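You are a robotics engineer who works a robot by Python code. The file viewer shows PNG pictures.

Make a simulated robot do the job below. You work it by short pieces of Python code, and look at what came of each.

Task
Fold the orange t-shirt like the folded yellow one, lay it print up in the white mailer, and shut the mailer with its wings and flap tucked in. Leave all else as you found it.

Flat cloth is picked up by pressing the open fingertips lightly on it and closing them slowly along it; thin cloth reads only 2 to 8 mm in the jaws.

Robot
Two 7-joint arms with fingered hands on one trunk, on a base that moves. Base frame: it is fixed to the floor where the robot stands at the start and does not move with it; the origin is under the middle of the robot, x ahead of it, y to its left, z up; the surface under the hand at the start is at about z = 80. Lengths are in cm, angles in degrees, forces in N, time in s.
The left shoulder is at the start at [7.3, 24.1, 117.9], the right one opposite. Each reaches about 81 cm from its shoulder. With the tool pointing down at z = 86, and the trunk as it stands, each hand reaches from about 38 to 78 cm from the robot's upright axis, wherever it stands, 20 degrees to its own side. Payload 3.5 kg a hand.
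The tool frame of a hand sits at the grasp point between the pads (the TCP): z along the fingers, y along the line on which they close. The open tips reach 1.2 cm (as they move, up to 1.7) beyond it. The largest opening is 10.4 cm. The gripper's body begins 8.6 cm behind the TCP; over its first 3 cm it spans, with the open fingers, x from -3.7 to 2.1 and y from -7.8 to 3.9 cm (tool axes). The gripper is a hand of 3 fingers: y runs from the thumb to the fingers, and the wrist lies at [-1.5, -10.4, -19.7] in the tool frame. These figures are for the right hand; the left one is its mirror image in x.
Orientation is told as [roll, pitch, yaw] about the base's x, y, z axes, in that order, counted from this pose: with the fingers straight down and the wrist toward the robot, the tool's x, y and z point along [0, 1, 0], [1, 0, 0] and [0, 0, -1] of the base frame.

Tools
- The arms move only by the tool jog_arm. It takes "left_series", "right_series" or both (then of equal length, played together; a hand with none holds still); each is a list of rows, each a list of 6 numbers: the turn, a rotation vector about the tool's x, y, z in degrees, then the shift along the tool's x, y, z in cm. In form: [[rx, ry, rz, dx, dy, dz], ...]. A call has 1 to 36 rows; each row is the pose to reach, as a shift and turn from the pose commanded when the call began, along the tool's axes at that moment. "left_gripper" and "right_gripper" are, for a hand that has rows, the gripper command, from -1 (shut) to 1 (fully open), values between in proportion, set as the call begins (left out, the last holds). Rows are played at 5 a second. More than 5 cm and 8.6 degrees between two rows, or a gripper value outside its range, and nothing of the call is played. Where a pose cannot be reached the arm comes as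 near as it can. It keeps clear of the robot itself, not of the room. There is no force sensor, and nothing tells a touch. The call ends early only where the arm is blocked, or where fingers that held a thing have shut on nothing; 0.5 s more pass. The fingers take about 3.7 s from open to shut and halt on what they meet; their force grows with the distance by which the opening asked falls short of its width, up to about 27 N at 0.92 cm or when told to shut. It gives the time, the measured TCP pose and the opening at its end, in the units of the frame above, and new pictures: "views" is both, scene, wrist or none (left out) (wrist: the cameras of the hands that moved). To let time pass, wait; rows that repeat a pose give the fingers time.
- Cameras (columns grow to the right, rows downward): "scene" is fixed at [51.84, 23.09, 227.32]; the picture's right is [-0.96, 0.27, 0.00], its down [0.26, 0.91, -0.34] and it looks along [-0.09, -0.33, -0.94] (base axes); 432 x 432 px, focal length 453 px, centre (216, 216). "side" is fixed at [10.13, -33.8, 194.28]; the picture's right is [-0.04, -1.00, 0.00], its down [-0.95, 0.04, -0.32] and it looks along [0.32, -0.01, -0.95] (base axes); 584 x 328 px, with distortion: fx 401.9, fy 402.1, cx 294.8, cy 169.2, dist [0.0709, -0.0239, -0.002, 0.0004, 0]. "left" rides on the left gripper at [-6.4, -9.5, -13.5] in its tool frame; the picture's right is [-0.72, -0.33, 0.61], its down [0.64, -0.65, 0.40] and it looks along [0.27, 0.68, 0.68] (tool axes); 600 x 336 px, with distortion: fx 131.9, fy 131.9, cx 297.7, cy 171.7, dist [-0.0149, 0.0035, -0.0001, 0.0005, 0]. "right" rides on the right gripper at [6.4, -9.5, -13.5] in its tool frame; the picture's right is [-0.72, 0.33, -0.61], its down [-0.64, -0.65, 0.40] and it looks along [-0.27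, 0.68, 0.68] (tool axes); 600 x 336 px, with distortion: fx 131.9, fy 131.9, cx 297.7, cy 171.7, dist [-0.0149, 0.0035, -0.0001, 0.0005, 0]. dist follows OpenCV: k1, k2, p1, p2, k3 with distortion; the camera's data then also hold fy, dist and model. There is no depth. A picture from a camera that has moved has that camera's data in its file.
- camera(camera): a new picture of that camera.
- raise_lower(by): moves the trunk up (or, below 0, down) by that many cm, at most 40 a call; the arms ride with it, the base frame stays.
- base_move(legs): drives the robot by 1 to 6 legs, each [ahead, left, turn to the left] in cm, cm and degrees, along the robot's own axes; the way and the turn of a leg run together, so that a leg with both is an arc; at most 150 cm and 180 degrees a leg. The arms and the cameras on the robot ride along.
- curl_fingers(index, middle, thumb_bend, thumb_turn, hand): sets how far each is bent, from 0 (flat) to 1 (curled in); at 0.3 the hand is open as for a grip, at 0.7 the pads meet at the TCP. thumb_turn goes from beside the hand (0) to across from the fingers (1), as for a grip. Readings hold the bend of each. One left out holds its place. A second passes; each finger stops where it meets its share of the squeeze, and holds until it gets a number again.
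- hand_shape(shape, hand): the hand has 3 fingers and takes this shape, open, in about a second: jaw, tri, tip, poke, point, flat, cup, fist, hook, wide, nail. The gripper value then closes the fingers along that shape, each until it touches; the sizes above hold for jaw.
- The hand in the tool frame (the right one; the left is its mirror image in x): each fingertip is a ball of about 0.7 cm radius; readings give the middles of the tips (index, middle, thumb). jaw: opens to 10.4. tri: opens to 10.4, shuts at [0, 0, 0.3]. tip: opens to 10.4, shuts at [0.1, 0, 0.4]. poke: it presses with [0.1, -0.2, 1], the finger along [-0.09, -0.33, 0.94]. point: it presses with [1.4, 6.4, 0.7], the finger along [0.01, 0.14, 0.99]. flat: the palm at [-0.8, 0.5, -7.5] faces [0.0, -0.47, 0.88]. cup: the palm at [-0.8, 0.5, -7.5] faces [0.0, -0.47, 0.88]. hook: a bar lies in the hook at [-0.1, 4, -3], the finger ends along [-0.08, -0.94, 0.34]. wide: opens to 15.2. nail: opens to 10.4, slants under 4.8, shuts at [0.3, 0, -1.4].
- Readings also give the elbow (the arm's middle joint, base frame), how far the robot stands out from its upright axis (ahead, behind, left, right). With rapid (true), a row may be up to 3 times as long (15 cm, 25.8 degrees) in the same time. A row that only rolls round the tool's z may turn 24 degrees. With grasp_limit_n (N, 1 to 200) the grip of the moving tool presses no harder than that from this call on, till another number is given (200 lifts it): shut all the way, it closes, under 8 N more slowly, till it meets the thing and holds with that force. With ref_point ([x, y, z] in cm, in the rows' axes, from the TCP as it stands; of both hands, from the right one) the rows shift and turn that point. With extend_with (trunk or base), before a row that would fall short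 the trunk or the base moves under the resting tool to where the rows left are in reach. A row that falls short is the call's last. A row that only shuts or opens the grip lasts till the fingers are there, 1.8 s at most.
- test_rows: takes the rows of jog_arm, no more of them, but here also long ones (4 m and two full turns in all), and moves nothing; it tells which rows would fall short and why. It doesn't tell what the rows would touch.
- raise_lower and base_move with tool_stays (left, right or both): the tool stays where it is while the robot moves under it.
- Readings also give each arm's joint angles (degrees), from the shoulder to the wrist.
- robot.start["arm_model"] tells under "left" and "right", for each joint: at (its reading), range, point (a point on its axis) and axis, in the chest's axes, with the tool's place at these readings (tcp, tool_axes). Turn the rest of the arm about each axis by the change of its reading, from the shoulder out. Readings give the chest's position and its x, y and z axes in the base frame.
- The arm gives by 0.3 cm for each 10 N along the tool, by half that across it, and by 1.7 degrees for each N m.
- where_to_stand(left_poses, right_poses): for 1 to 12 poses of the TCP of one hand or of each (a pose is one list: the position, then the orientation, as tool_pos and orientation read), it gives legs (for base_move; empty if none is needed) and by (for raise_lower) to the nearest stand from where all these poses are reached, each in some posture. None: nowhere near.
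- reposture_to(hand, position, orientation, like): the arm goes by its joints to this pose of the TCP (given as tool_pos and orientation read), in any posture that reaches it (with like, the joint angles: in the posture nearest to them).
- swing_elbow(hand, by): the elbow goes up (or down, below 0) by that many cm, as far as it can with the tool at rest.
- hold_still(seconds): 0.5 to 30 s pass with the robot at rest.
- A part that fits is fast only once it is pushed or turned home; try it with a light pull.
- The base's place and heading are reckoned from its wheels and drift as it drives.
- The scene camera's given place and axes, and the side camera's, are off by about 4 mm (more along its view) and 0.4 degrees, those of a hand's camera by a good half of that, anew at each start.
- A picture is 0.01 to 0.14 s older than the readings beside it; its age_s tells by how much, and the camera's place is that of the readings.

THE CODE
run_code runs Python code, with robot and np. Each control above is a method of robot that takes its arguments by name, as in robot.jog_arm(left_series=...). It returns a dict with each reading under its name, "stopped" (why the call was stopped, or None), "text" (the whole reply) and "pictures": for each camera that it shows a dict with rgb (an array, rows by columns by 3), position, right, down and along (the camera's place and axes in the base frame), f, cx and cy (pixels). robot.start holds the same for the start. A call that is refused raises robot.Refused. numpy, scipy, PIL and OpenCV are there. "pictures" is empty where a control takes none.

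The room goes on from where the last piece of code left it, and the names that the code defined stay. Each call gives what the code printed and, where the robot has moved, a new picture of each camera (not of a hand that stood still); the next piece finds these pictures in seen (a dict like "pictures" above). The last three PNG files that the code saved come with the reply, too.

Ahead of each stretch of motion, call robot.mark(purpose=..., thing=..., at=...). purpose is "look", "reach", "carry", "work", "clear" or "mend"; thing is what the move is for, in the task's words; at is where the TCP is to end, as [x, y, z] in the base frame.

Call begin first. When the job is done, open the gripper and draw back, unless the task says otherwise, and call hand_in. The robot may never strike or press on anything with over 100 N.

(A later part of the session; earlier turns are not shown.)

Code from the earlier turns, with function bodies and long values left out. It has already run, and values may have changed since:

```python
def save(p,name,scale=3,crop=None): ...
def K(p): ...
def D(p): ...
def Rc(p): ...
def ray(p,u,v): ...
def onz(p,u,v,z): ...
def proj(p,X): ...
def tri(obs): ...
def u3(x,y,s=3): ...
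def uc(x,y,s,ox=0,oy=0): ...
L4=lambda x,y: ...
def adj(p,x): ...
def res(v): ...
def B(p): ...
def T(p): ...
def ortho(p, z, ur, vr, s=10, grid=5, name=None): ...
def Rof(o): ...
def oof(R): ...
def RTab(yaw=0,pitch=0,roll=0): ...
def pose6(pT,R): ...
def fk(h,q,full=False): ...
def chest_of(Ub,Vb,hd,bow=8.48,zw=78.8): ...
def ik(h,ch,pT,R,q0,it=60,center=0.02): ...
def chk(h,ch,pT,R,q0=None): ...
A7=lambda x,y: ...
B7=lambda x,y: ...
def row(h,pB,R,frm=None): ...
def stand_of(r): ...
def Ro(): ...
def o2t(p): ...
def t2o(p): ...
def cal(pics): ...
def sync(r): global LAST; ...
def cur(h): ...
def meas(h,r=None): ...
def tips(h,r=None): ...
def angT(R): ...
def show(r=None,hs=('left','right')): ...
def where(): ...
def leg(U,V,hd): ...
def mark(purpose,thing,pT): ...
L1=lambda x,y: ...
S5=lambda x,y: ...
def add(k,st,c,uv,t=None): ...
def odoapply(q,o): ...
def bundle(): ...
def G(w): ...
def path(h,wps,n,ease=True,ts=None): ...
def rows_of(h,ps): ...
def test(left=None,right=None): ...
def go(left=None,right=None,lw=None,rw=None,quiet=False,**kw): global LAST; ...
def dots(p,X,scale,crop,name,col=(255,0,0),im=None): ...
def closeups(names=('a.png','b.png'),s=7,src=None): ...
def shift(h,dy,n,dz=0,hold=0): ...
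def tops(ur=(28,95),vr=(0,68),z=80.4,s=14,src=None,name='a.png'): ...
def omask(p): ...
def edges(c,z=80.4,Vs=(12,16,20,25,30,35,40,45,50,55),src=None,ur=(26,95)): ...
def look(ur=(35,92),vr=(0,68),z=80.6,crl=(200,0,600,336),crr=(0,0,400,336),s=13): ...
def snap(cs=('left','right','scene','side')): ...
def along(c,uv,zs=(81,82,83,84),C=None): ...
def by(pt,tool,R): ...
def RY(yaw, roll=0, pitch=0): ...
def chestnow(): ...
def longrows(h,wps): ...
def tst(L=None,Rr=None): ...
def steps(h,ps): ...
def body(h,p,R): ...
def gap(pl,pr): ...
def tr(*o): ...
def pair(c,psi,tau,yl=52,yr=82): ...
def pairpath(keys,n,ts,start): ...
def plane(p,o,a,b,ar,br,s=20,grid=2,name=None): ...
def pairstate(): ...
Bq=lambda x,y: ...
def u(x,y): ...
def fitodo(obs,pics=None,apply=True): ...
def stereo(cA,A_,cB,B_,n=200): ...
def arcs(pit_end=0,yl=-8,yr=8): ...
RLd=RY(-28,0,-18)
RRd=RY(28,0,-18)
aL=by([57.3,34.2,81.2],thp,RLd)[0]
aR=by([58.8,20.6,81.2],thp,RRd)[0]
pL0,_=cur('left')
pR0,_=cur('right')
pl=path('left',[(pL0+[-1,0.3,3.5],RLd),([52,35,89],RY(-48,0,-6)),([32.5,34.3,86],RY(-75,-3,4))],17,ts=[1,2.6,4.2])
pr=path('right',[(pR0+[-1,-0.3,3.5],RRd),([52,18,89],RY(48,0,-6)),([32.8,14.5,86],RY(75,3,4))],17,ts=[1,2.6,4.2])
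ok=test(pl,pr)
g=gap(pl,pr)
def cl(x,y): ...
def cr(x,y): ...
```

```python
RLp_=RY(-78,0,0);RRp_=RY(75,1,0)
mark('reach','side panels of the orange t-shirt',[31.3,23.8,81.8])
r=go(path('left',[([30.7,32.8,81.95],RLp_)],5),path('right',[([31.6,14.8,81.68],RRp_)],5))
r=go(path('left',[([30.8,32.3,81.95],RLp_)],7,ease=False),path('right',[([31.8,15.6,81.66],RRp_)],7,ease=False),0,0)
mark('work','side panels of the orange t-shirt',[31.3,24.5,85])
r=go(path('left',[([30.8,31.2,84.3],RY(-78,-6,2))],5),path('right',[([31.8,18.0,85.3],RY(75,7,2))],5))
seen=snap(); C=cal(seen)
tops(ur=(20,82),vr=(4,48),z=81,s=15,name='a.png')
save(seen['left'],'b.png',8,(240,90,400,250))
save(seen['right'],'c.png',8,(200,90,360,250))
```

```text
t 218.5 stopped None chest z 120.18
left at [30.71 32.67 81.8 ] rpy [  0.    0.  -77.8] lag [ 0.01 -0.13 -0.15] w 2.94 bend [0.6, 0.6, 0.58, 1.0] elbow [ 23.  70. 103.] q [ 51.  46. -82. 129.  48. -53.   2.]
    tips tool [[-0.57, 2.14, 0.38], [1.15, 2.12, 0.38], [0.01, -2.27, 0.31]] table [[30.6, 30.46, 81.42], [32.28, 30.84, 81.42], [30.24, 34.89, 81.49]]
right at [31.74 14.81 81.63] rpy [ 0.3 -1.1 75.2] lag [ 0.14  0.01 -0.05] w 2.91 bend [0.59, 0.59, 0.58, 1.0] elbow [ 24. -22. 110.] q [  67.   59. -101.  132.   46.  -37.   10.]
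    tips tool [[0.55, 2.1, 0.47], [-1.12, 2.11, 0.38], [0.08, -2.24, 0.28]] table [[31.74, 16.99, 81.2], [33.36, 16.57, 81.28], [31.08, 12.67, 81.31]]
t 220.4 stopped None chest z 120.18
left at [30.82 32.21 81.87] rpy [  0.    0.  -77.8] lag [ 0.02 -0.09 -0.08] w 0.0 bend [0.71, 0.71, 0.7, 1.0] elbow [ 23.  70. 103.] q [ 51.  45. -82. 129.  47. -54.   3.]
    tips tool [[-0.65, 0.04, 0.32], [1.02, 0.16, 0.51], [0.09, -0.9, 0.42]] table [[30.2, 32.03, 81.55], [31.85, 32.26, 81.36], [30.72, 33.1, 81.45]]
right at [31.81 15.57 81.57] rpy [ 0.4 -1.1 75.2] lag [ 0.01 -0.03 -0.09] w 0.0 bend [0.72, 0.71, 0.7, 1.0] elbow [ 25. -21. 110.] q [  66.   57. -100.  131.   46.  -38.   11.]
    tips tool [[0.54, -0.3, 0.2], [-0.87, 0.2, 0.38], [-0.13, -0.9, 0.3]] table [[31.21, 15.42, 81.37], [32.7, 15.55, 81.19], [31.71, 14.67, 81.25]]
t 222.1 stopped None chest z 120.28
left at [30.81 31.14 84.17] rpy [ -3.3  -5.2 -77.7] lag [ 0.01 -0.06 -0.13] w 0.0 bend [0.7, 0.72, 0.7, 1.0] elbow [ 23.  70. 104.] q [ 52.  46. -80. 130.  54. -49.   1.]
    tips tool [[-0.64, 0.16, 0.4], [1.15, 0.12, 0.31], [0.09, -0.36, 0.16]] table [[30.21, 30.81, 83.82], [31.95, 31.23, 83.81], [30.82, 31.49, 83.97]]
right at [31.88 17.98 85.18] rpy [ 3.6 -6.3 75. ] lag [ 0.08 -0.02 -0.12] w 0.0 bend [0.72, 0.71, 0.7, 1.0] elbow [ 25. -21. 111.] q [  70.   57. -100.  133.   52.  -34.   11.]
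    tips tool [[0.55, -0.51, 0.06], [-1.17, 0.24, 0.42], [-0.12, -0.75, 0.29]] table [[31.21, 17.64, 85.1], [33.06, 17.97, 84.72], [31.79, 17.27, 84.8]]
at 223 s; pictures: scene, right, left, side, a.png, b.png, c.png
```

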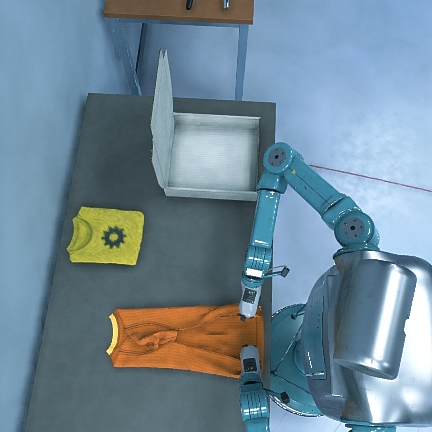

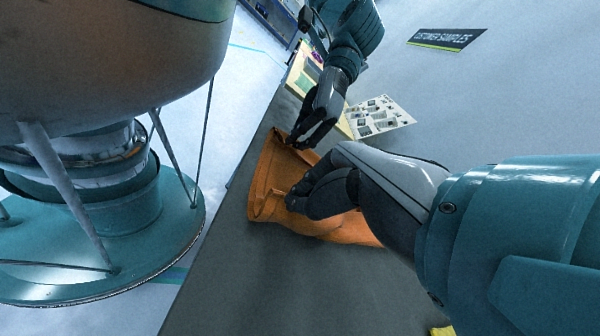

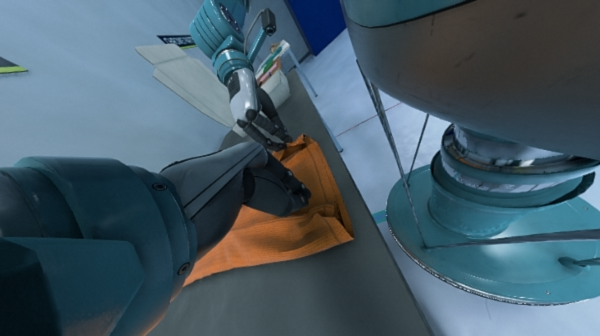

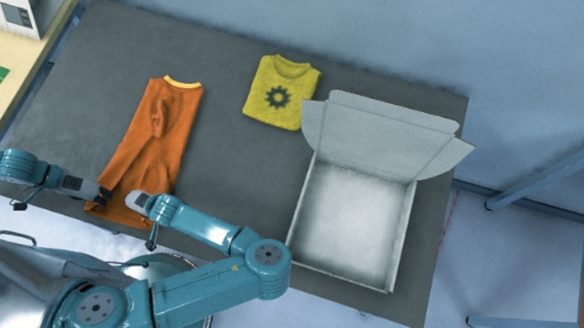

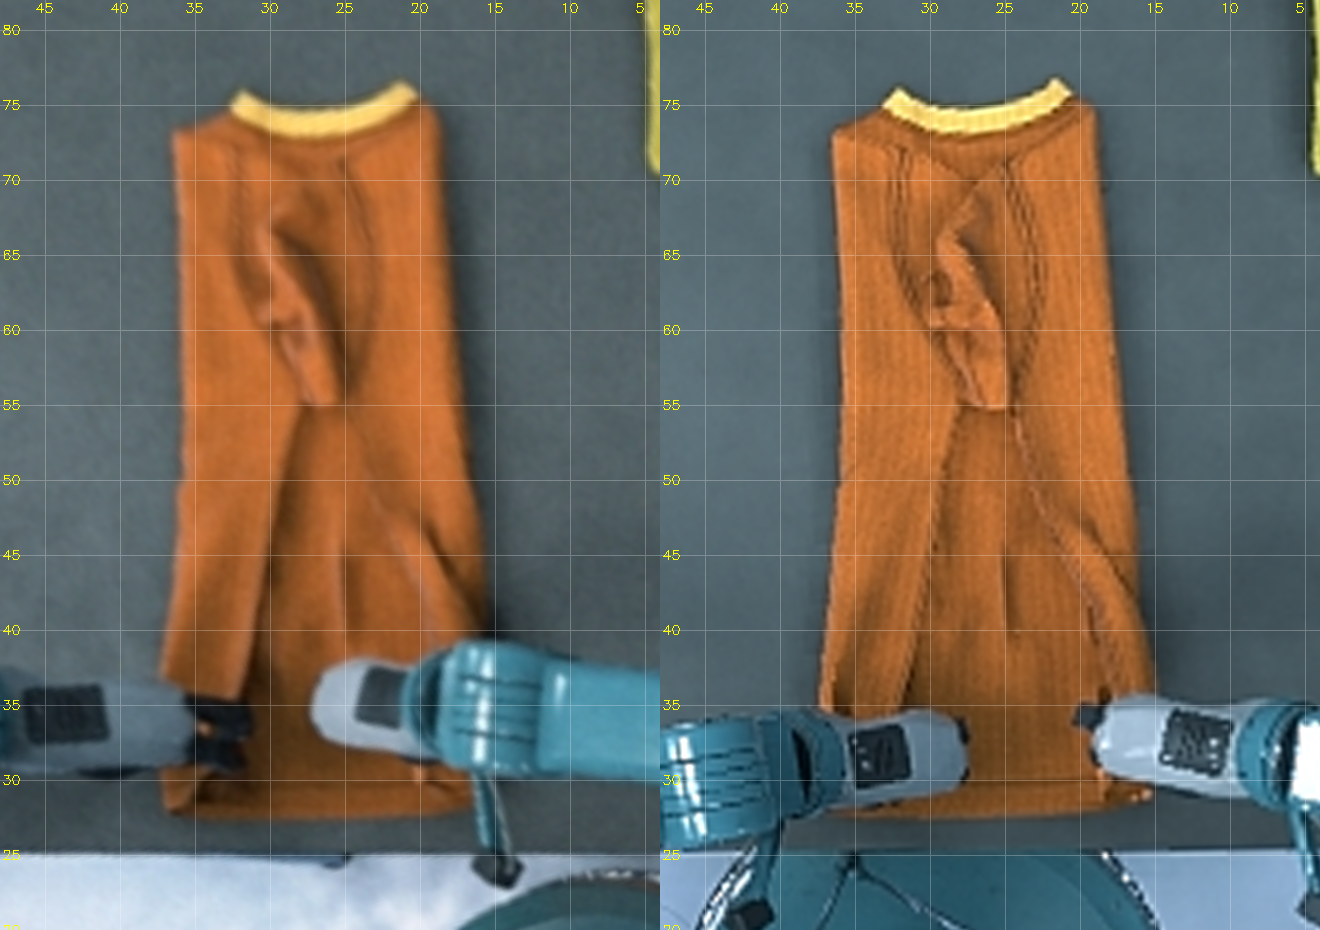

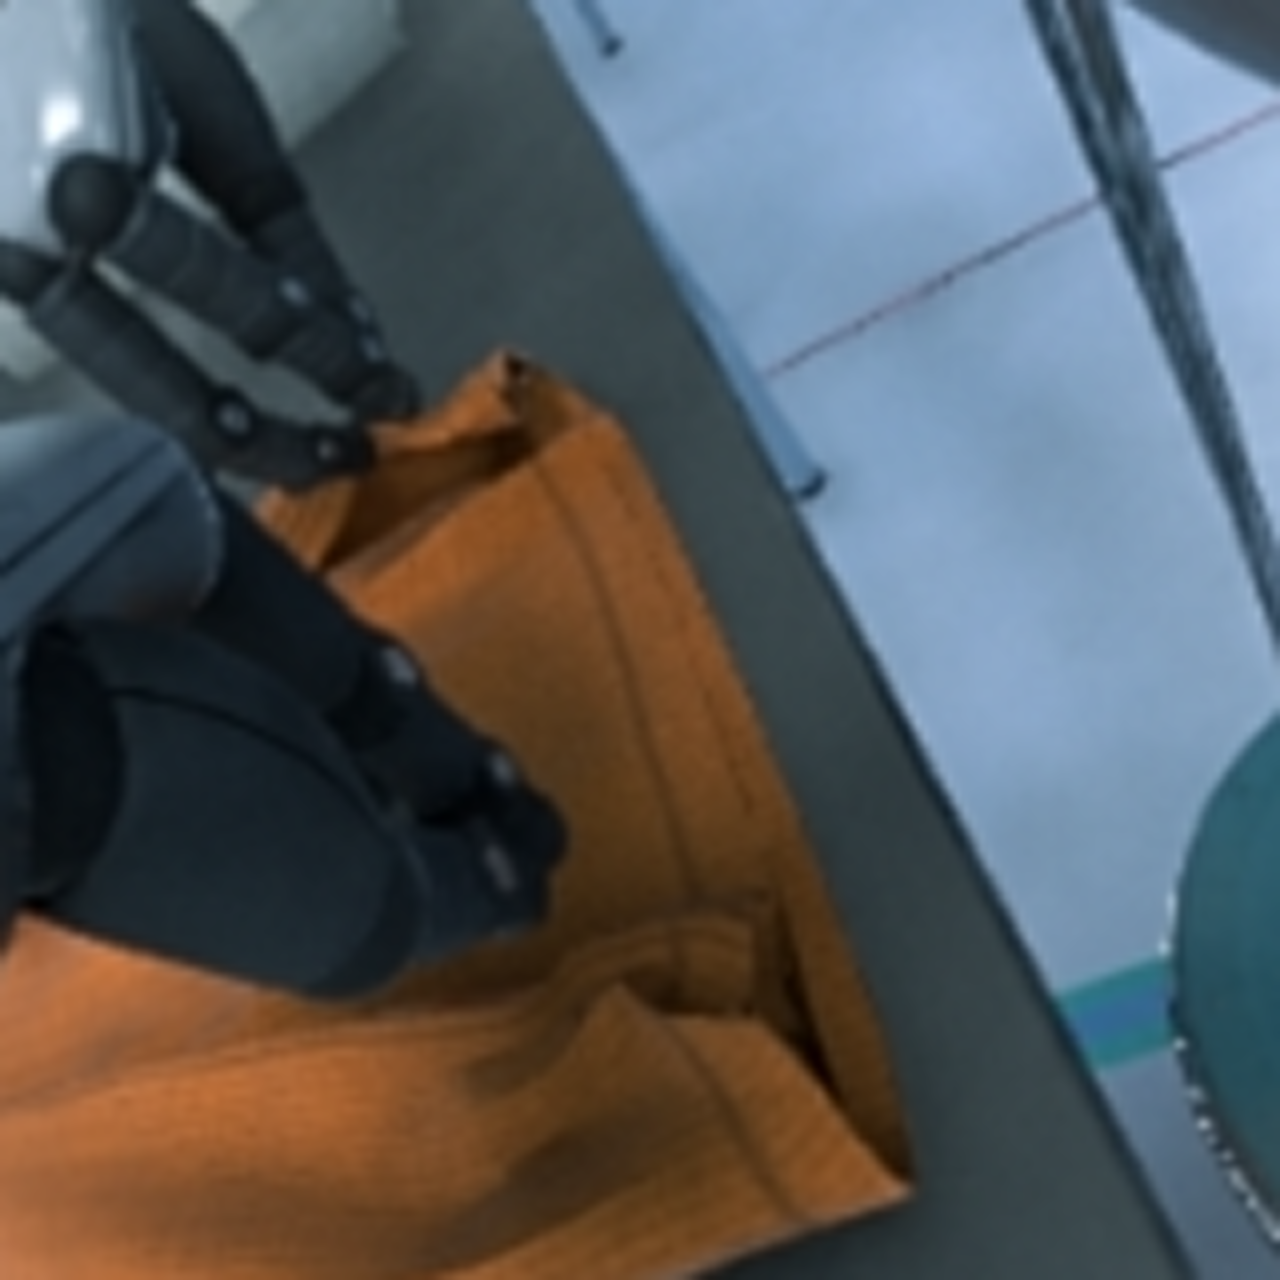

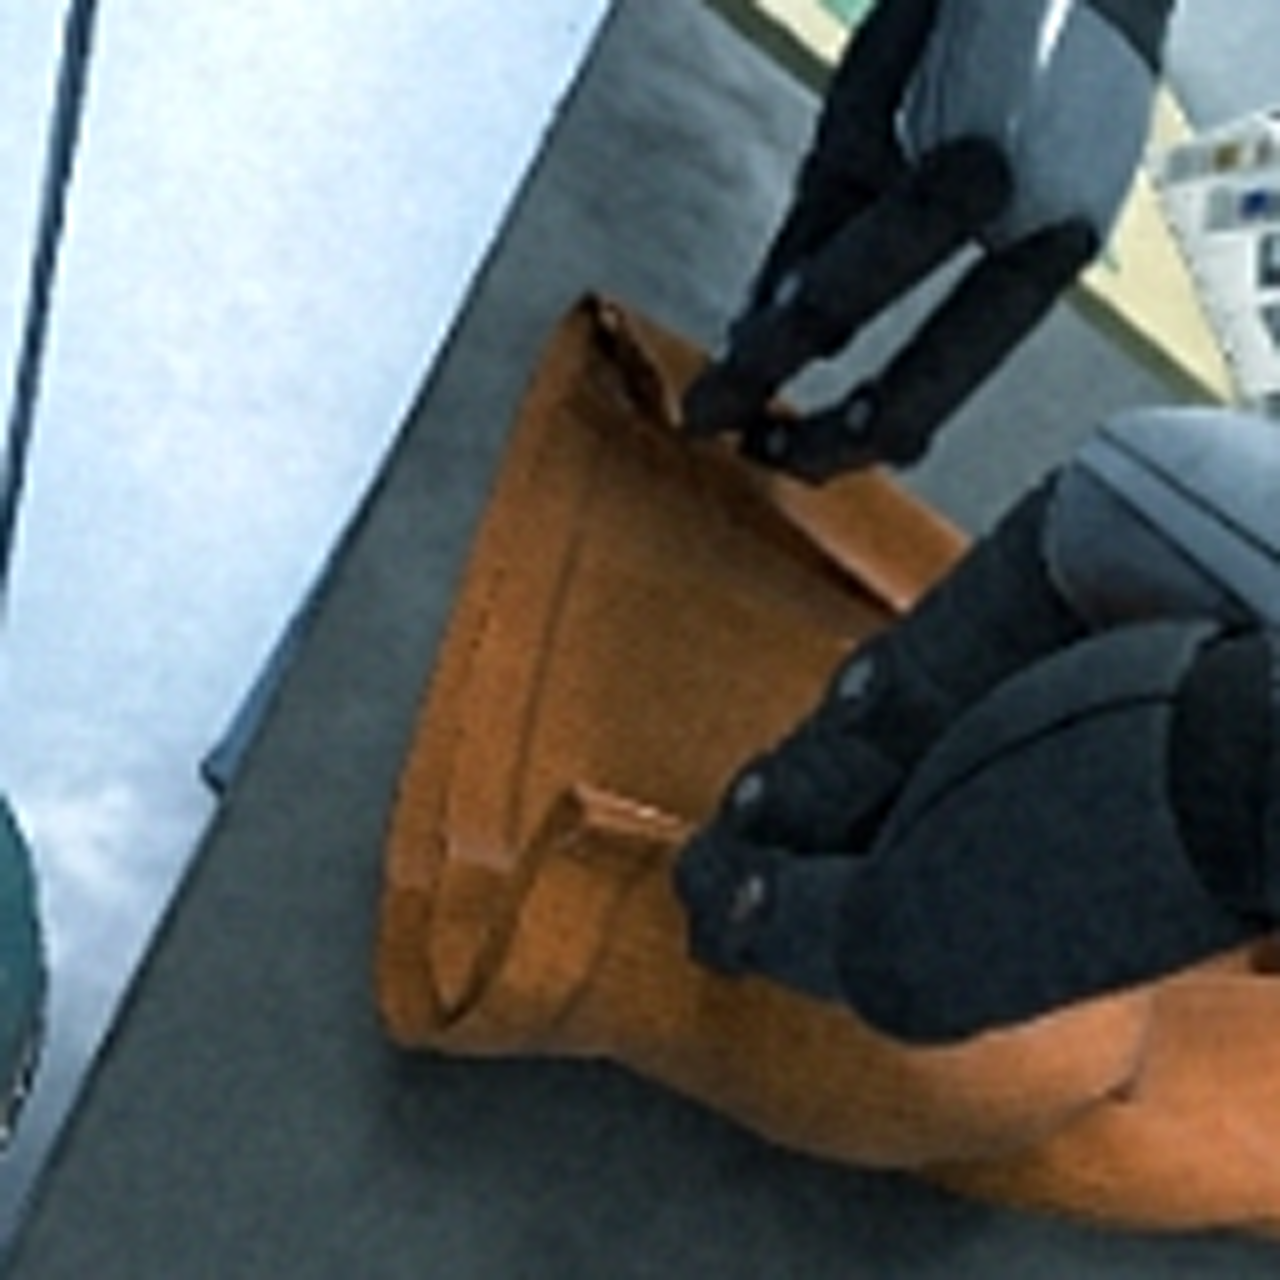

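```python
for n,uv in [('peak',cl(620,985)),('hem hump',cl(760,1018)),('edge',cl(690,912)),('edge2',cl(520,1000)),('edge3',cl(300,1040)),('corner',cl(775,892)),('fold',cl(912,1190)),('fold2',cl(600,1265))]:
    print(n,end=' '); along('left',uv,(80.5,81,82,83),C=C)
print('Lfold',tr(('left',cl(912,1190)),('right',cr(592,294))))
print('Rcorner',tr(('left',cl(510,352)),('right',cr(572,790))))
along('right',cr(400,1040),(80.5,81,82),C=C); along('right',cr(880,1165),(80.5,81,82,83),C=C)
```

```text
peak left [317.1 212.7] [[30.8, 32.1, 80.5], [30.6, 32.3, 81.0], [30.1, 32.8, 82.0], [29.6, 33.3, 83.0]]
hem hump left [334.6 216.8] [[28.5, 33.5, 80.5], [28.3, 33.7, 81.0], [28.0, 34.1, 82.0], [27.7, 34.6, 83.0]]
edge left [325.8 203.6] [[29.2, 31.3, 80.5], [29.0, 31.6, 81.0], [28.6, 32.1, 82.0], [28.2, 32.7, 83.0]]
edge2 left [304.6 214.6] [[33.0, 31.6, 80.5], [32.7, 31.8, 81.0], [32.1, 32.4, 82.0], [31.5, 32.9, 83.0]]
edge3 left [277.1 219.6] [[38.7, 30.4, 80.5], [38.2, 30.7, 81.0], [37.3, 31.3, 82.0], [36.4, 31.9, 83.0]]
corner left [336.4 201.1] [[27.6, 31.6, 80.5], [27.4, 31.8, 81.0], [27.1, 32.4, 82.0], [26.9, 32.9, 83.0]]
fold left [353.6 238.3] [[27.1, 36.5, 80.5], [27.0, 36.7, 81.0], [26.7, 36.9, 82.0], [26.5, 37.1, 83.0]]
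fold2 left [314.6 247.7] [[32.2, 36.3, 80.5], [31.9, 36.5, 81.0], [31.4, 36.7, 82.0], [30.8, 36.9, 83.0]]
Lfold (array([27.1 , 36.69, 81.16]), [0.16, 0.16])
Rcorner (array([28.55, 18.22, 84.45]), [0.3, 0.3])
right [249.6 219.6] [[28.5, 15.3, 80.5], [28.3, 15.1, 81.0], [28.1, 14.7, 82.0]]
right [309.6 235.2] [[38.7, 15.6, 80.5], [38.3, 15.4, 81.0], [37.4, 15.0, 82.0], [36.6, 14.6, 83.0]]
at 223 s; pictures: none, as the robot has not moved
```

```python
RRq=RY(75,14,2)
mark('work','side panels of the orange t-shirt',[31.3,28,82.3])
pl=path('left',[([30.6,34.0,84.3],RY(-78,-2,0)),([30.5,34.2,81.75],RLp_)],9,ts=[1.3,2])
pr=path('right',[([31.6,21.0,84.8],RRq),([31.4,22.6,82.6],RRq)],9)
print(gap(pl,pr))
r=go(pl,pr,2.8,None)
r=go(path('left',[([30.5,33.6,81.72],RLp_)],6,ease=False),None,0,None)
pl=path('left',[([30.5,32.3,83.6],RY(-78,-10,2)),([30.5,30.6,83.2],RY(-78,-18,2))],6)
print(gap(pl,[cur('right')]*6))
r=go(pl,None)
seen=snap(); C=cal(seen)
tops(ur=(20,82),vr=(4,48),z=81,s=15,name='a.png')
save(seen['left'],'b.png',7,(220,110,400,300))
save(seen['right'],'c.png',7,(200,110,380,300))
```

```text
[4.3 4.4 4.6 4.5 4.2 3.7 3.3 3.  2.8]
t 224.7 stopped None chest z 120.28
left at [30.57 34.1  81.62] rpy [ -0.1  -0.1 -77.9] lag [ 0.07 -0.1  -0.13] w 2.73 bend [0.59, 0.59, 0.6, 1.0] elbow [ 22.  71. 104.] q [ 50.  49. -81. 130.  49. -51.   0.]
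    tips tool [[-0.54, 2.17, 0.34], [1.12, 2.14, 0.35], [-0.04, -2.26, 0.32]] table [[30.49, 31.86, 81.28], [32.11, 32.24, 81.27], [30.05, 36.3, 81.3]]
right at [31.41 22.57 82.48] rpy [  5.5 -12.8  74.7] lag [ 0.01 -0.03 -0.12] w 0.0 bend [0.72, 0.71, 0.7, 1.0] elbow [ 26. -19. 107.] q [ 61.  50. -97. 127.  44. -28.  15.]
    tips tool [[0.55, -0.51, 0.06], [-1.06, 0.22, 0.5], [-0.12, -0.75, 0.29]] table [[30.74, 22.24, 82.36], [32.47, 22.64, 81.94], [31.32, 21.91, 82.02]]
t 226.6 stopped None chest z 120.28
left at [30.56 33.48 81.7 ] rpy [ -0.1  -0.1 -77.9] lag [ 0.06 -0.12 -0.02] w 0.0 bend [0.69, 0.7, 0.7, 1.0] elbow [ 22.  71. 104.] q [ 50.  47. -81. 130.  48. -52.   1.]
    tips tool [[-0.6, 0.5, 0.49], [1.1, 0.47, 0.44], [0.09, -1.32, 0.34]] table [[30.07, 32.86, 81.21], [31.73, 33.25, 81.26], [30.37, 34.79, 81.36]]
[2.1 2.1 1.9 1.5 1.  0.6]
t 228.6 stopped None chest z 120.28
left at [30.57 30.49 83.11] rpy [ -6.1 -17.2 -77.4] lag [ 0.07 -0.11 -0.09] w 0.0 bend [0.7, 0.7, 0.7, 1.0] elbow [ 21.  72. 104.] q [ 47.  51. -81. 125.  64. -30. -14.]
    tips tool [[-0.6, 0.5, 0.49], [1.0, 0.44, 0.63], [-0.05, -1.03, 0.41]] table [[30.07, 29.76, 82.85], [31.61, 30.07, 82.54], [30.29, 31.31, 82.42]]
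at 229 s; pictures: scene, right, left, side, a.png, b.png, c.png
```

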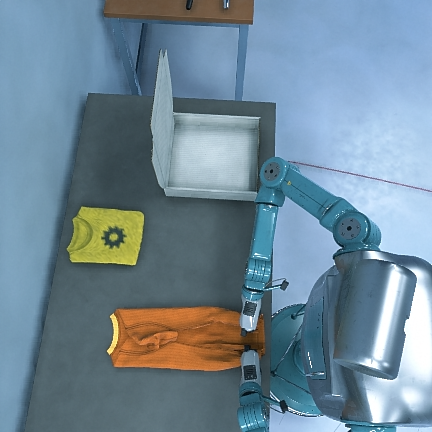

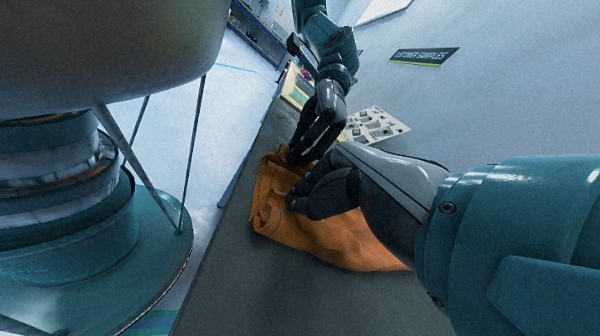

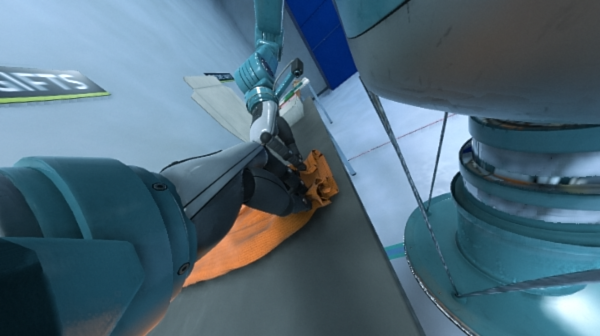

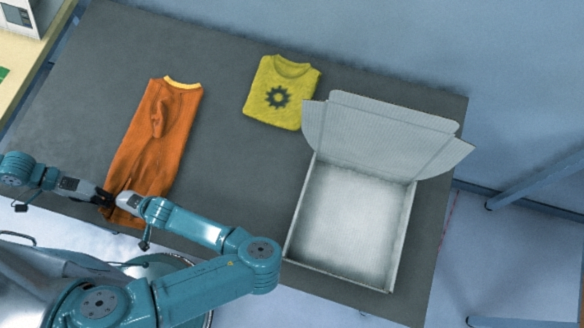

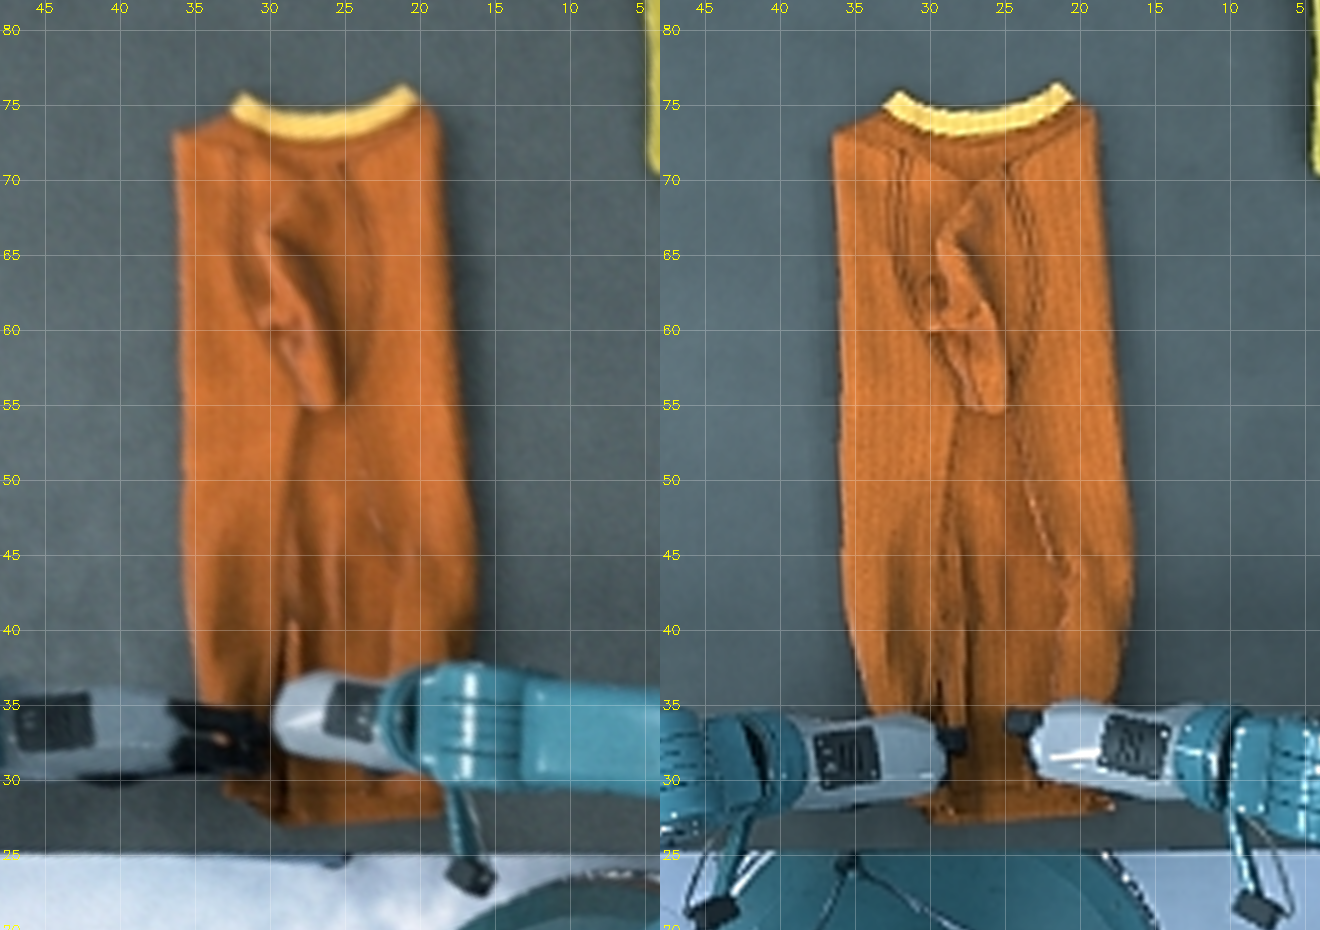

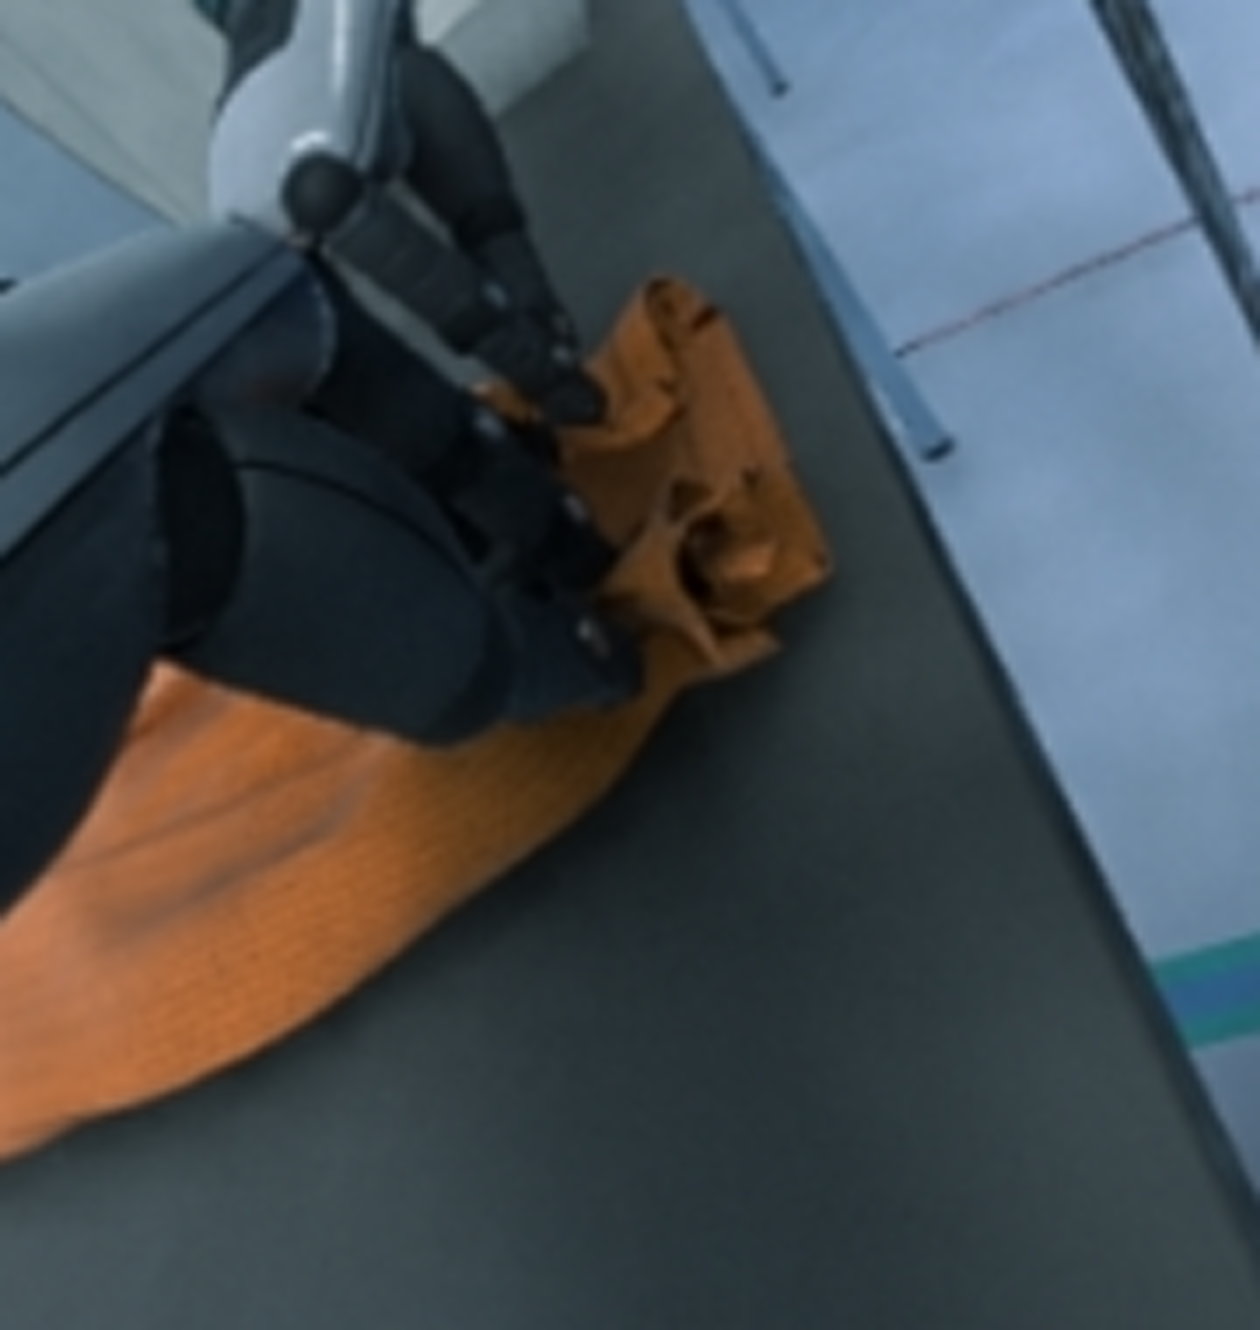

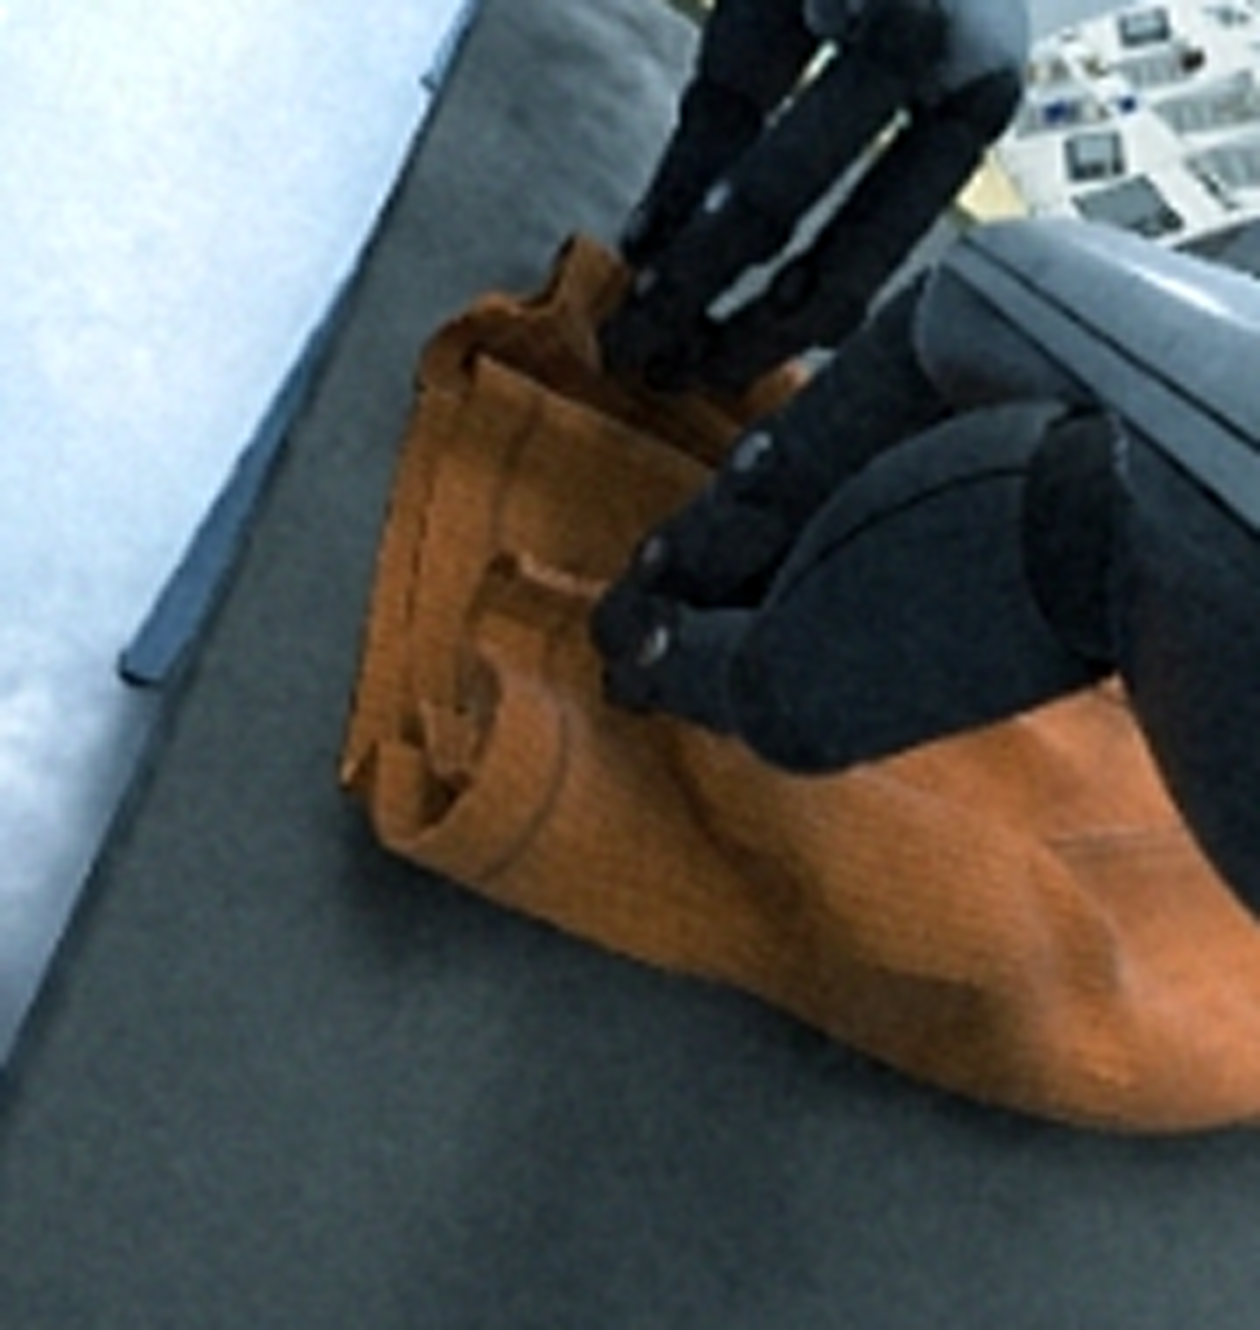

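```python
mark('mend','side panels of the orange t-shirt',[31,27.3,82])
pl=path('left',[([30.5,32.6,83.0],RY(-78,-8,2)),([30.5,33.0,81.85],RY(-78,-2,0))],6)
pr=path('right',[([31.3,21.6,82.6],RY(75,10,2)),([31.3,21.4,82.0],RY(75,5,0))],6)
print(gap(pl,pr))
r=go(pl,pr)
pl=path('left',[([30.5,32.9,81.85],RY(-78,-2,0)),([30.5,33.2,83.5],RY(-76,-3,1)),([31,34.5,86.5],RY(-66,-3,4))],11,ts=[1.2,1.7,2.4])
pr=path('right',[([31.3,21.5,82.0],RY(75,5,0)),([31.3,21.0,83.5],RY(73,5,1)),([31,18.5,86.5],RY(66,3,4))],11,ts=[1.2,1.7,2.4])
print(gap(pl,pr))
r=go(pl,pr,3.2,3.2)
seen=snap(); C=cal(seen)
tops(ur=(20,82),vr=(4,48),z=81,s=15,name='a.png')
save(seen['left'],'b.png',7,(220,90,400,280))
save(seen['right'],'c.png',7,(200,90,380,280))
```

```text
[1.3 2.1 2.5 2.3 2.  1.7]
t 230.4 stopped None chest z 120.29
left at [30.57 32.83 81.91] rpy [ -0.5  -2.2 -78.2] lag [ 0.07 -0.17  0.06] w 0.0 bend [0.7, 0.7, 0.7, 1.0] elbow [ 22.  71. 104.] q [ 49.  47. -81. 129.  49. -50.  -0.]
    tips tool [[-0.6, 0.45, 0.41], [1.0, 0.44, 0.63], [-0.05, -1.03, 0.41]] table [[30.07, 32.25, 81.52], [31.64, 32.57, 81.29], [30.31, 33.81, 81.46]]
right at [31.44 21.34 81.97] rpy [ 1.4 -4.8 74.8] lag [ 0.14 -0.06 -0.03] w 0.0 bend [0.72, 0.71, 0.7, 1.0] elbow [ 27. -18. 107.] q [ 61.  48. -96. 130.  39. -41.  19.]
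    tips tool [[0.55, -0.51, 0.06], [-1.06, 0.22, 0.5], [-0.12, -0.75, 0.29]] table [[30.77, 21.0, 81.88], [32.52, 21.32, 81.46], [31.36, 20.61, 81.62]]
[1.6 1.6 1.5 1.5 1.5 1.6 2.2 3.  4.1 5.2 6.2]
t 234.0 stopped None chest z 120.28
left at [31.06 34.35 86.43] rpy [ -4.8  -1.1 -65.9] lag [ 0.06 -0.15 -0.07] w 3.36 bend [0.58, 0.58, 0.57, 1.0] elbow [ 22.  72. 105.] q [ 50.  51. -74. 136.  50. -57.  15.]
    tips tool [[-0.61, 2.3, 0.34], [1.1, 2.33, 0.31], [-0.03, -2.34, 0.37]] table [[31.42, 31.99, 86.19], [32.99, 32.65, 86.07], [30.05, 36.46, 86.02]]
right at [31.01 18.49 86.39] rpy [ 4.9 -1.2 66.1] lag [ 0.01 -0.01 -0.11] w 3.24 bend [0.58, 0.58, 0.58, 1.0] elbow [ 26. -20. 109.] q [ 65.  54. -91. 138.  44. -49.  27.]
    tips tool [[0.57, 2.38, 0.43], [-1.1, 2.3, 0.43], [-0.03, -2.43, 0.34]] table [[31.42, 20.92, 86.06], [32.91, 20.17, 85.92], [30.03, 16.27, 86.0]]
at 234 s; pictures: scene, right, left, side, a.png, b.png, c.png
```

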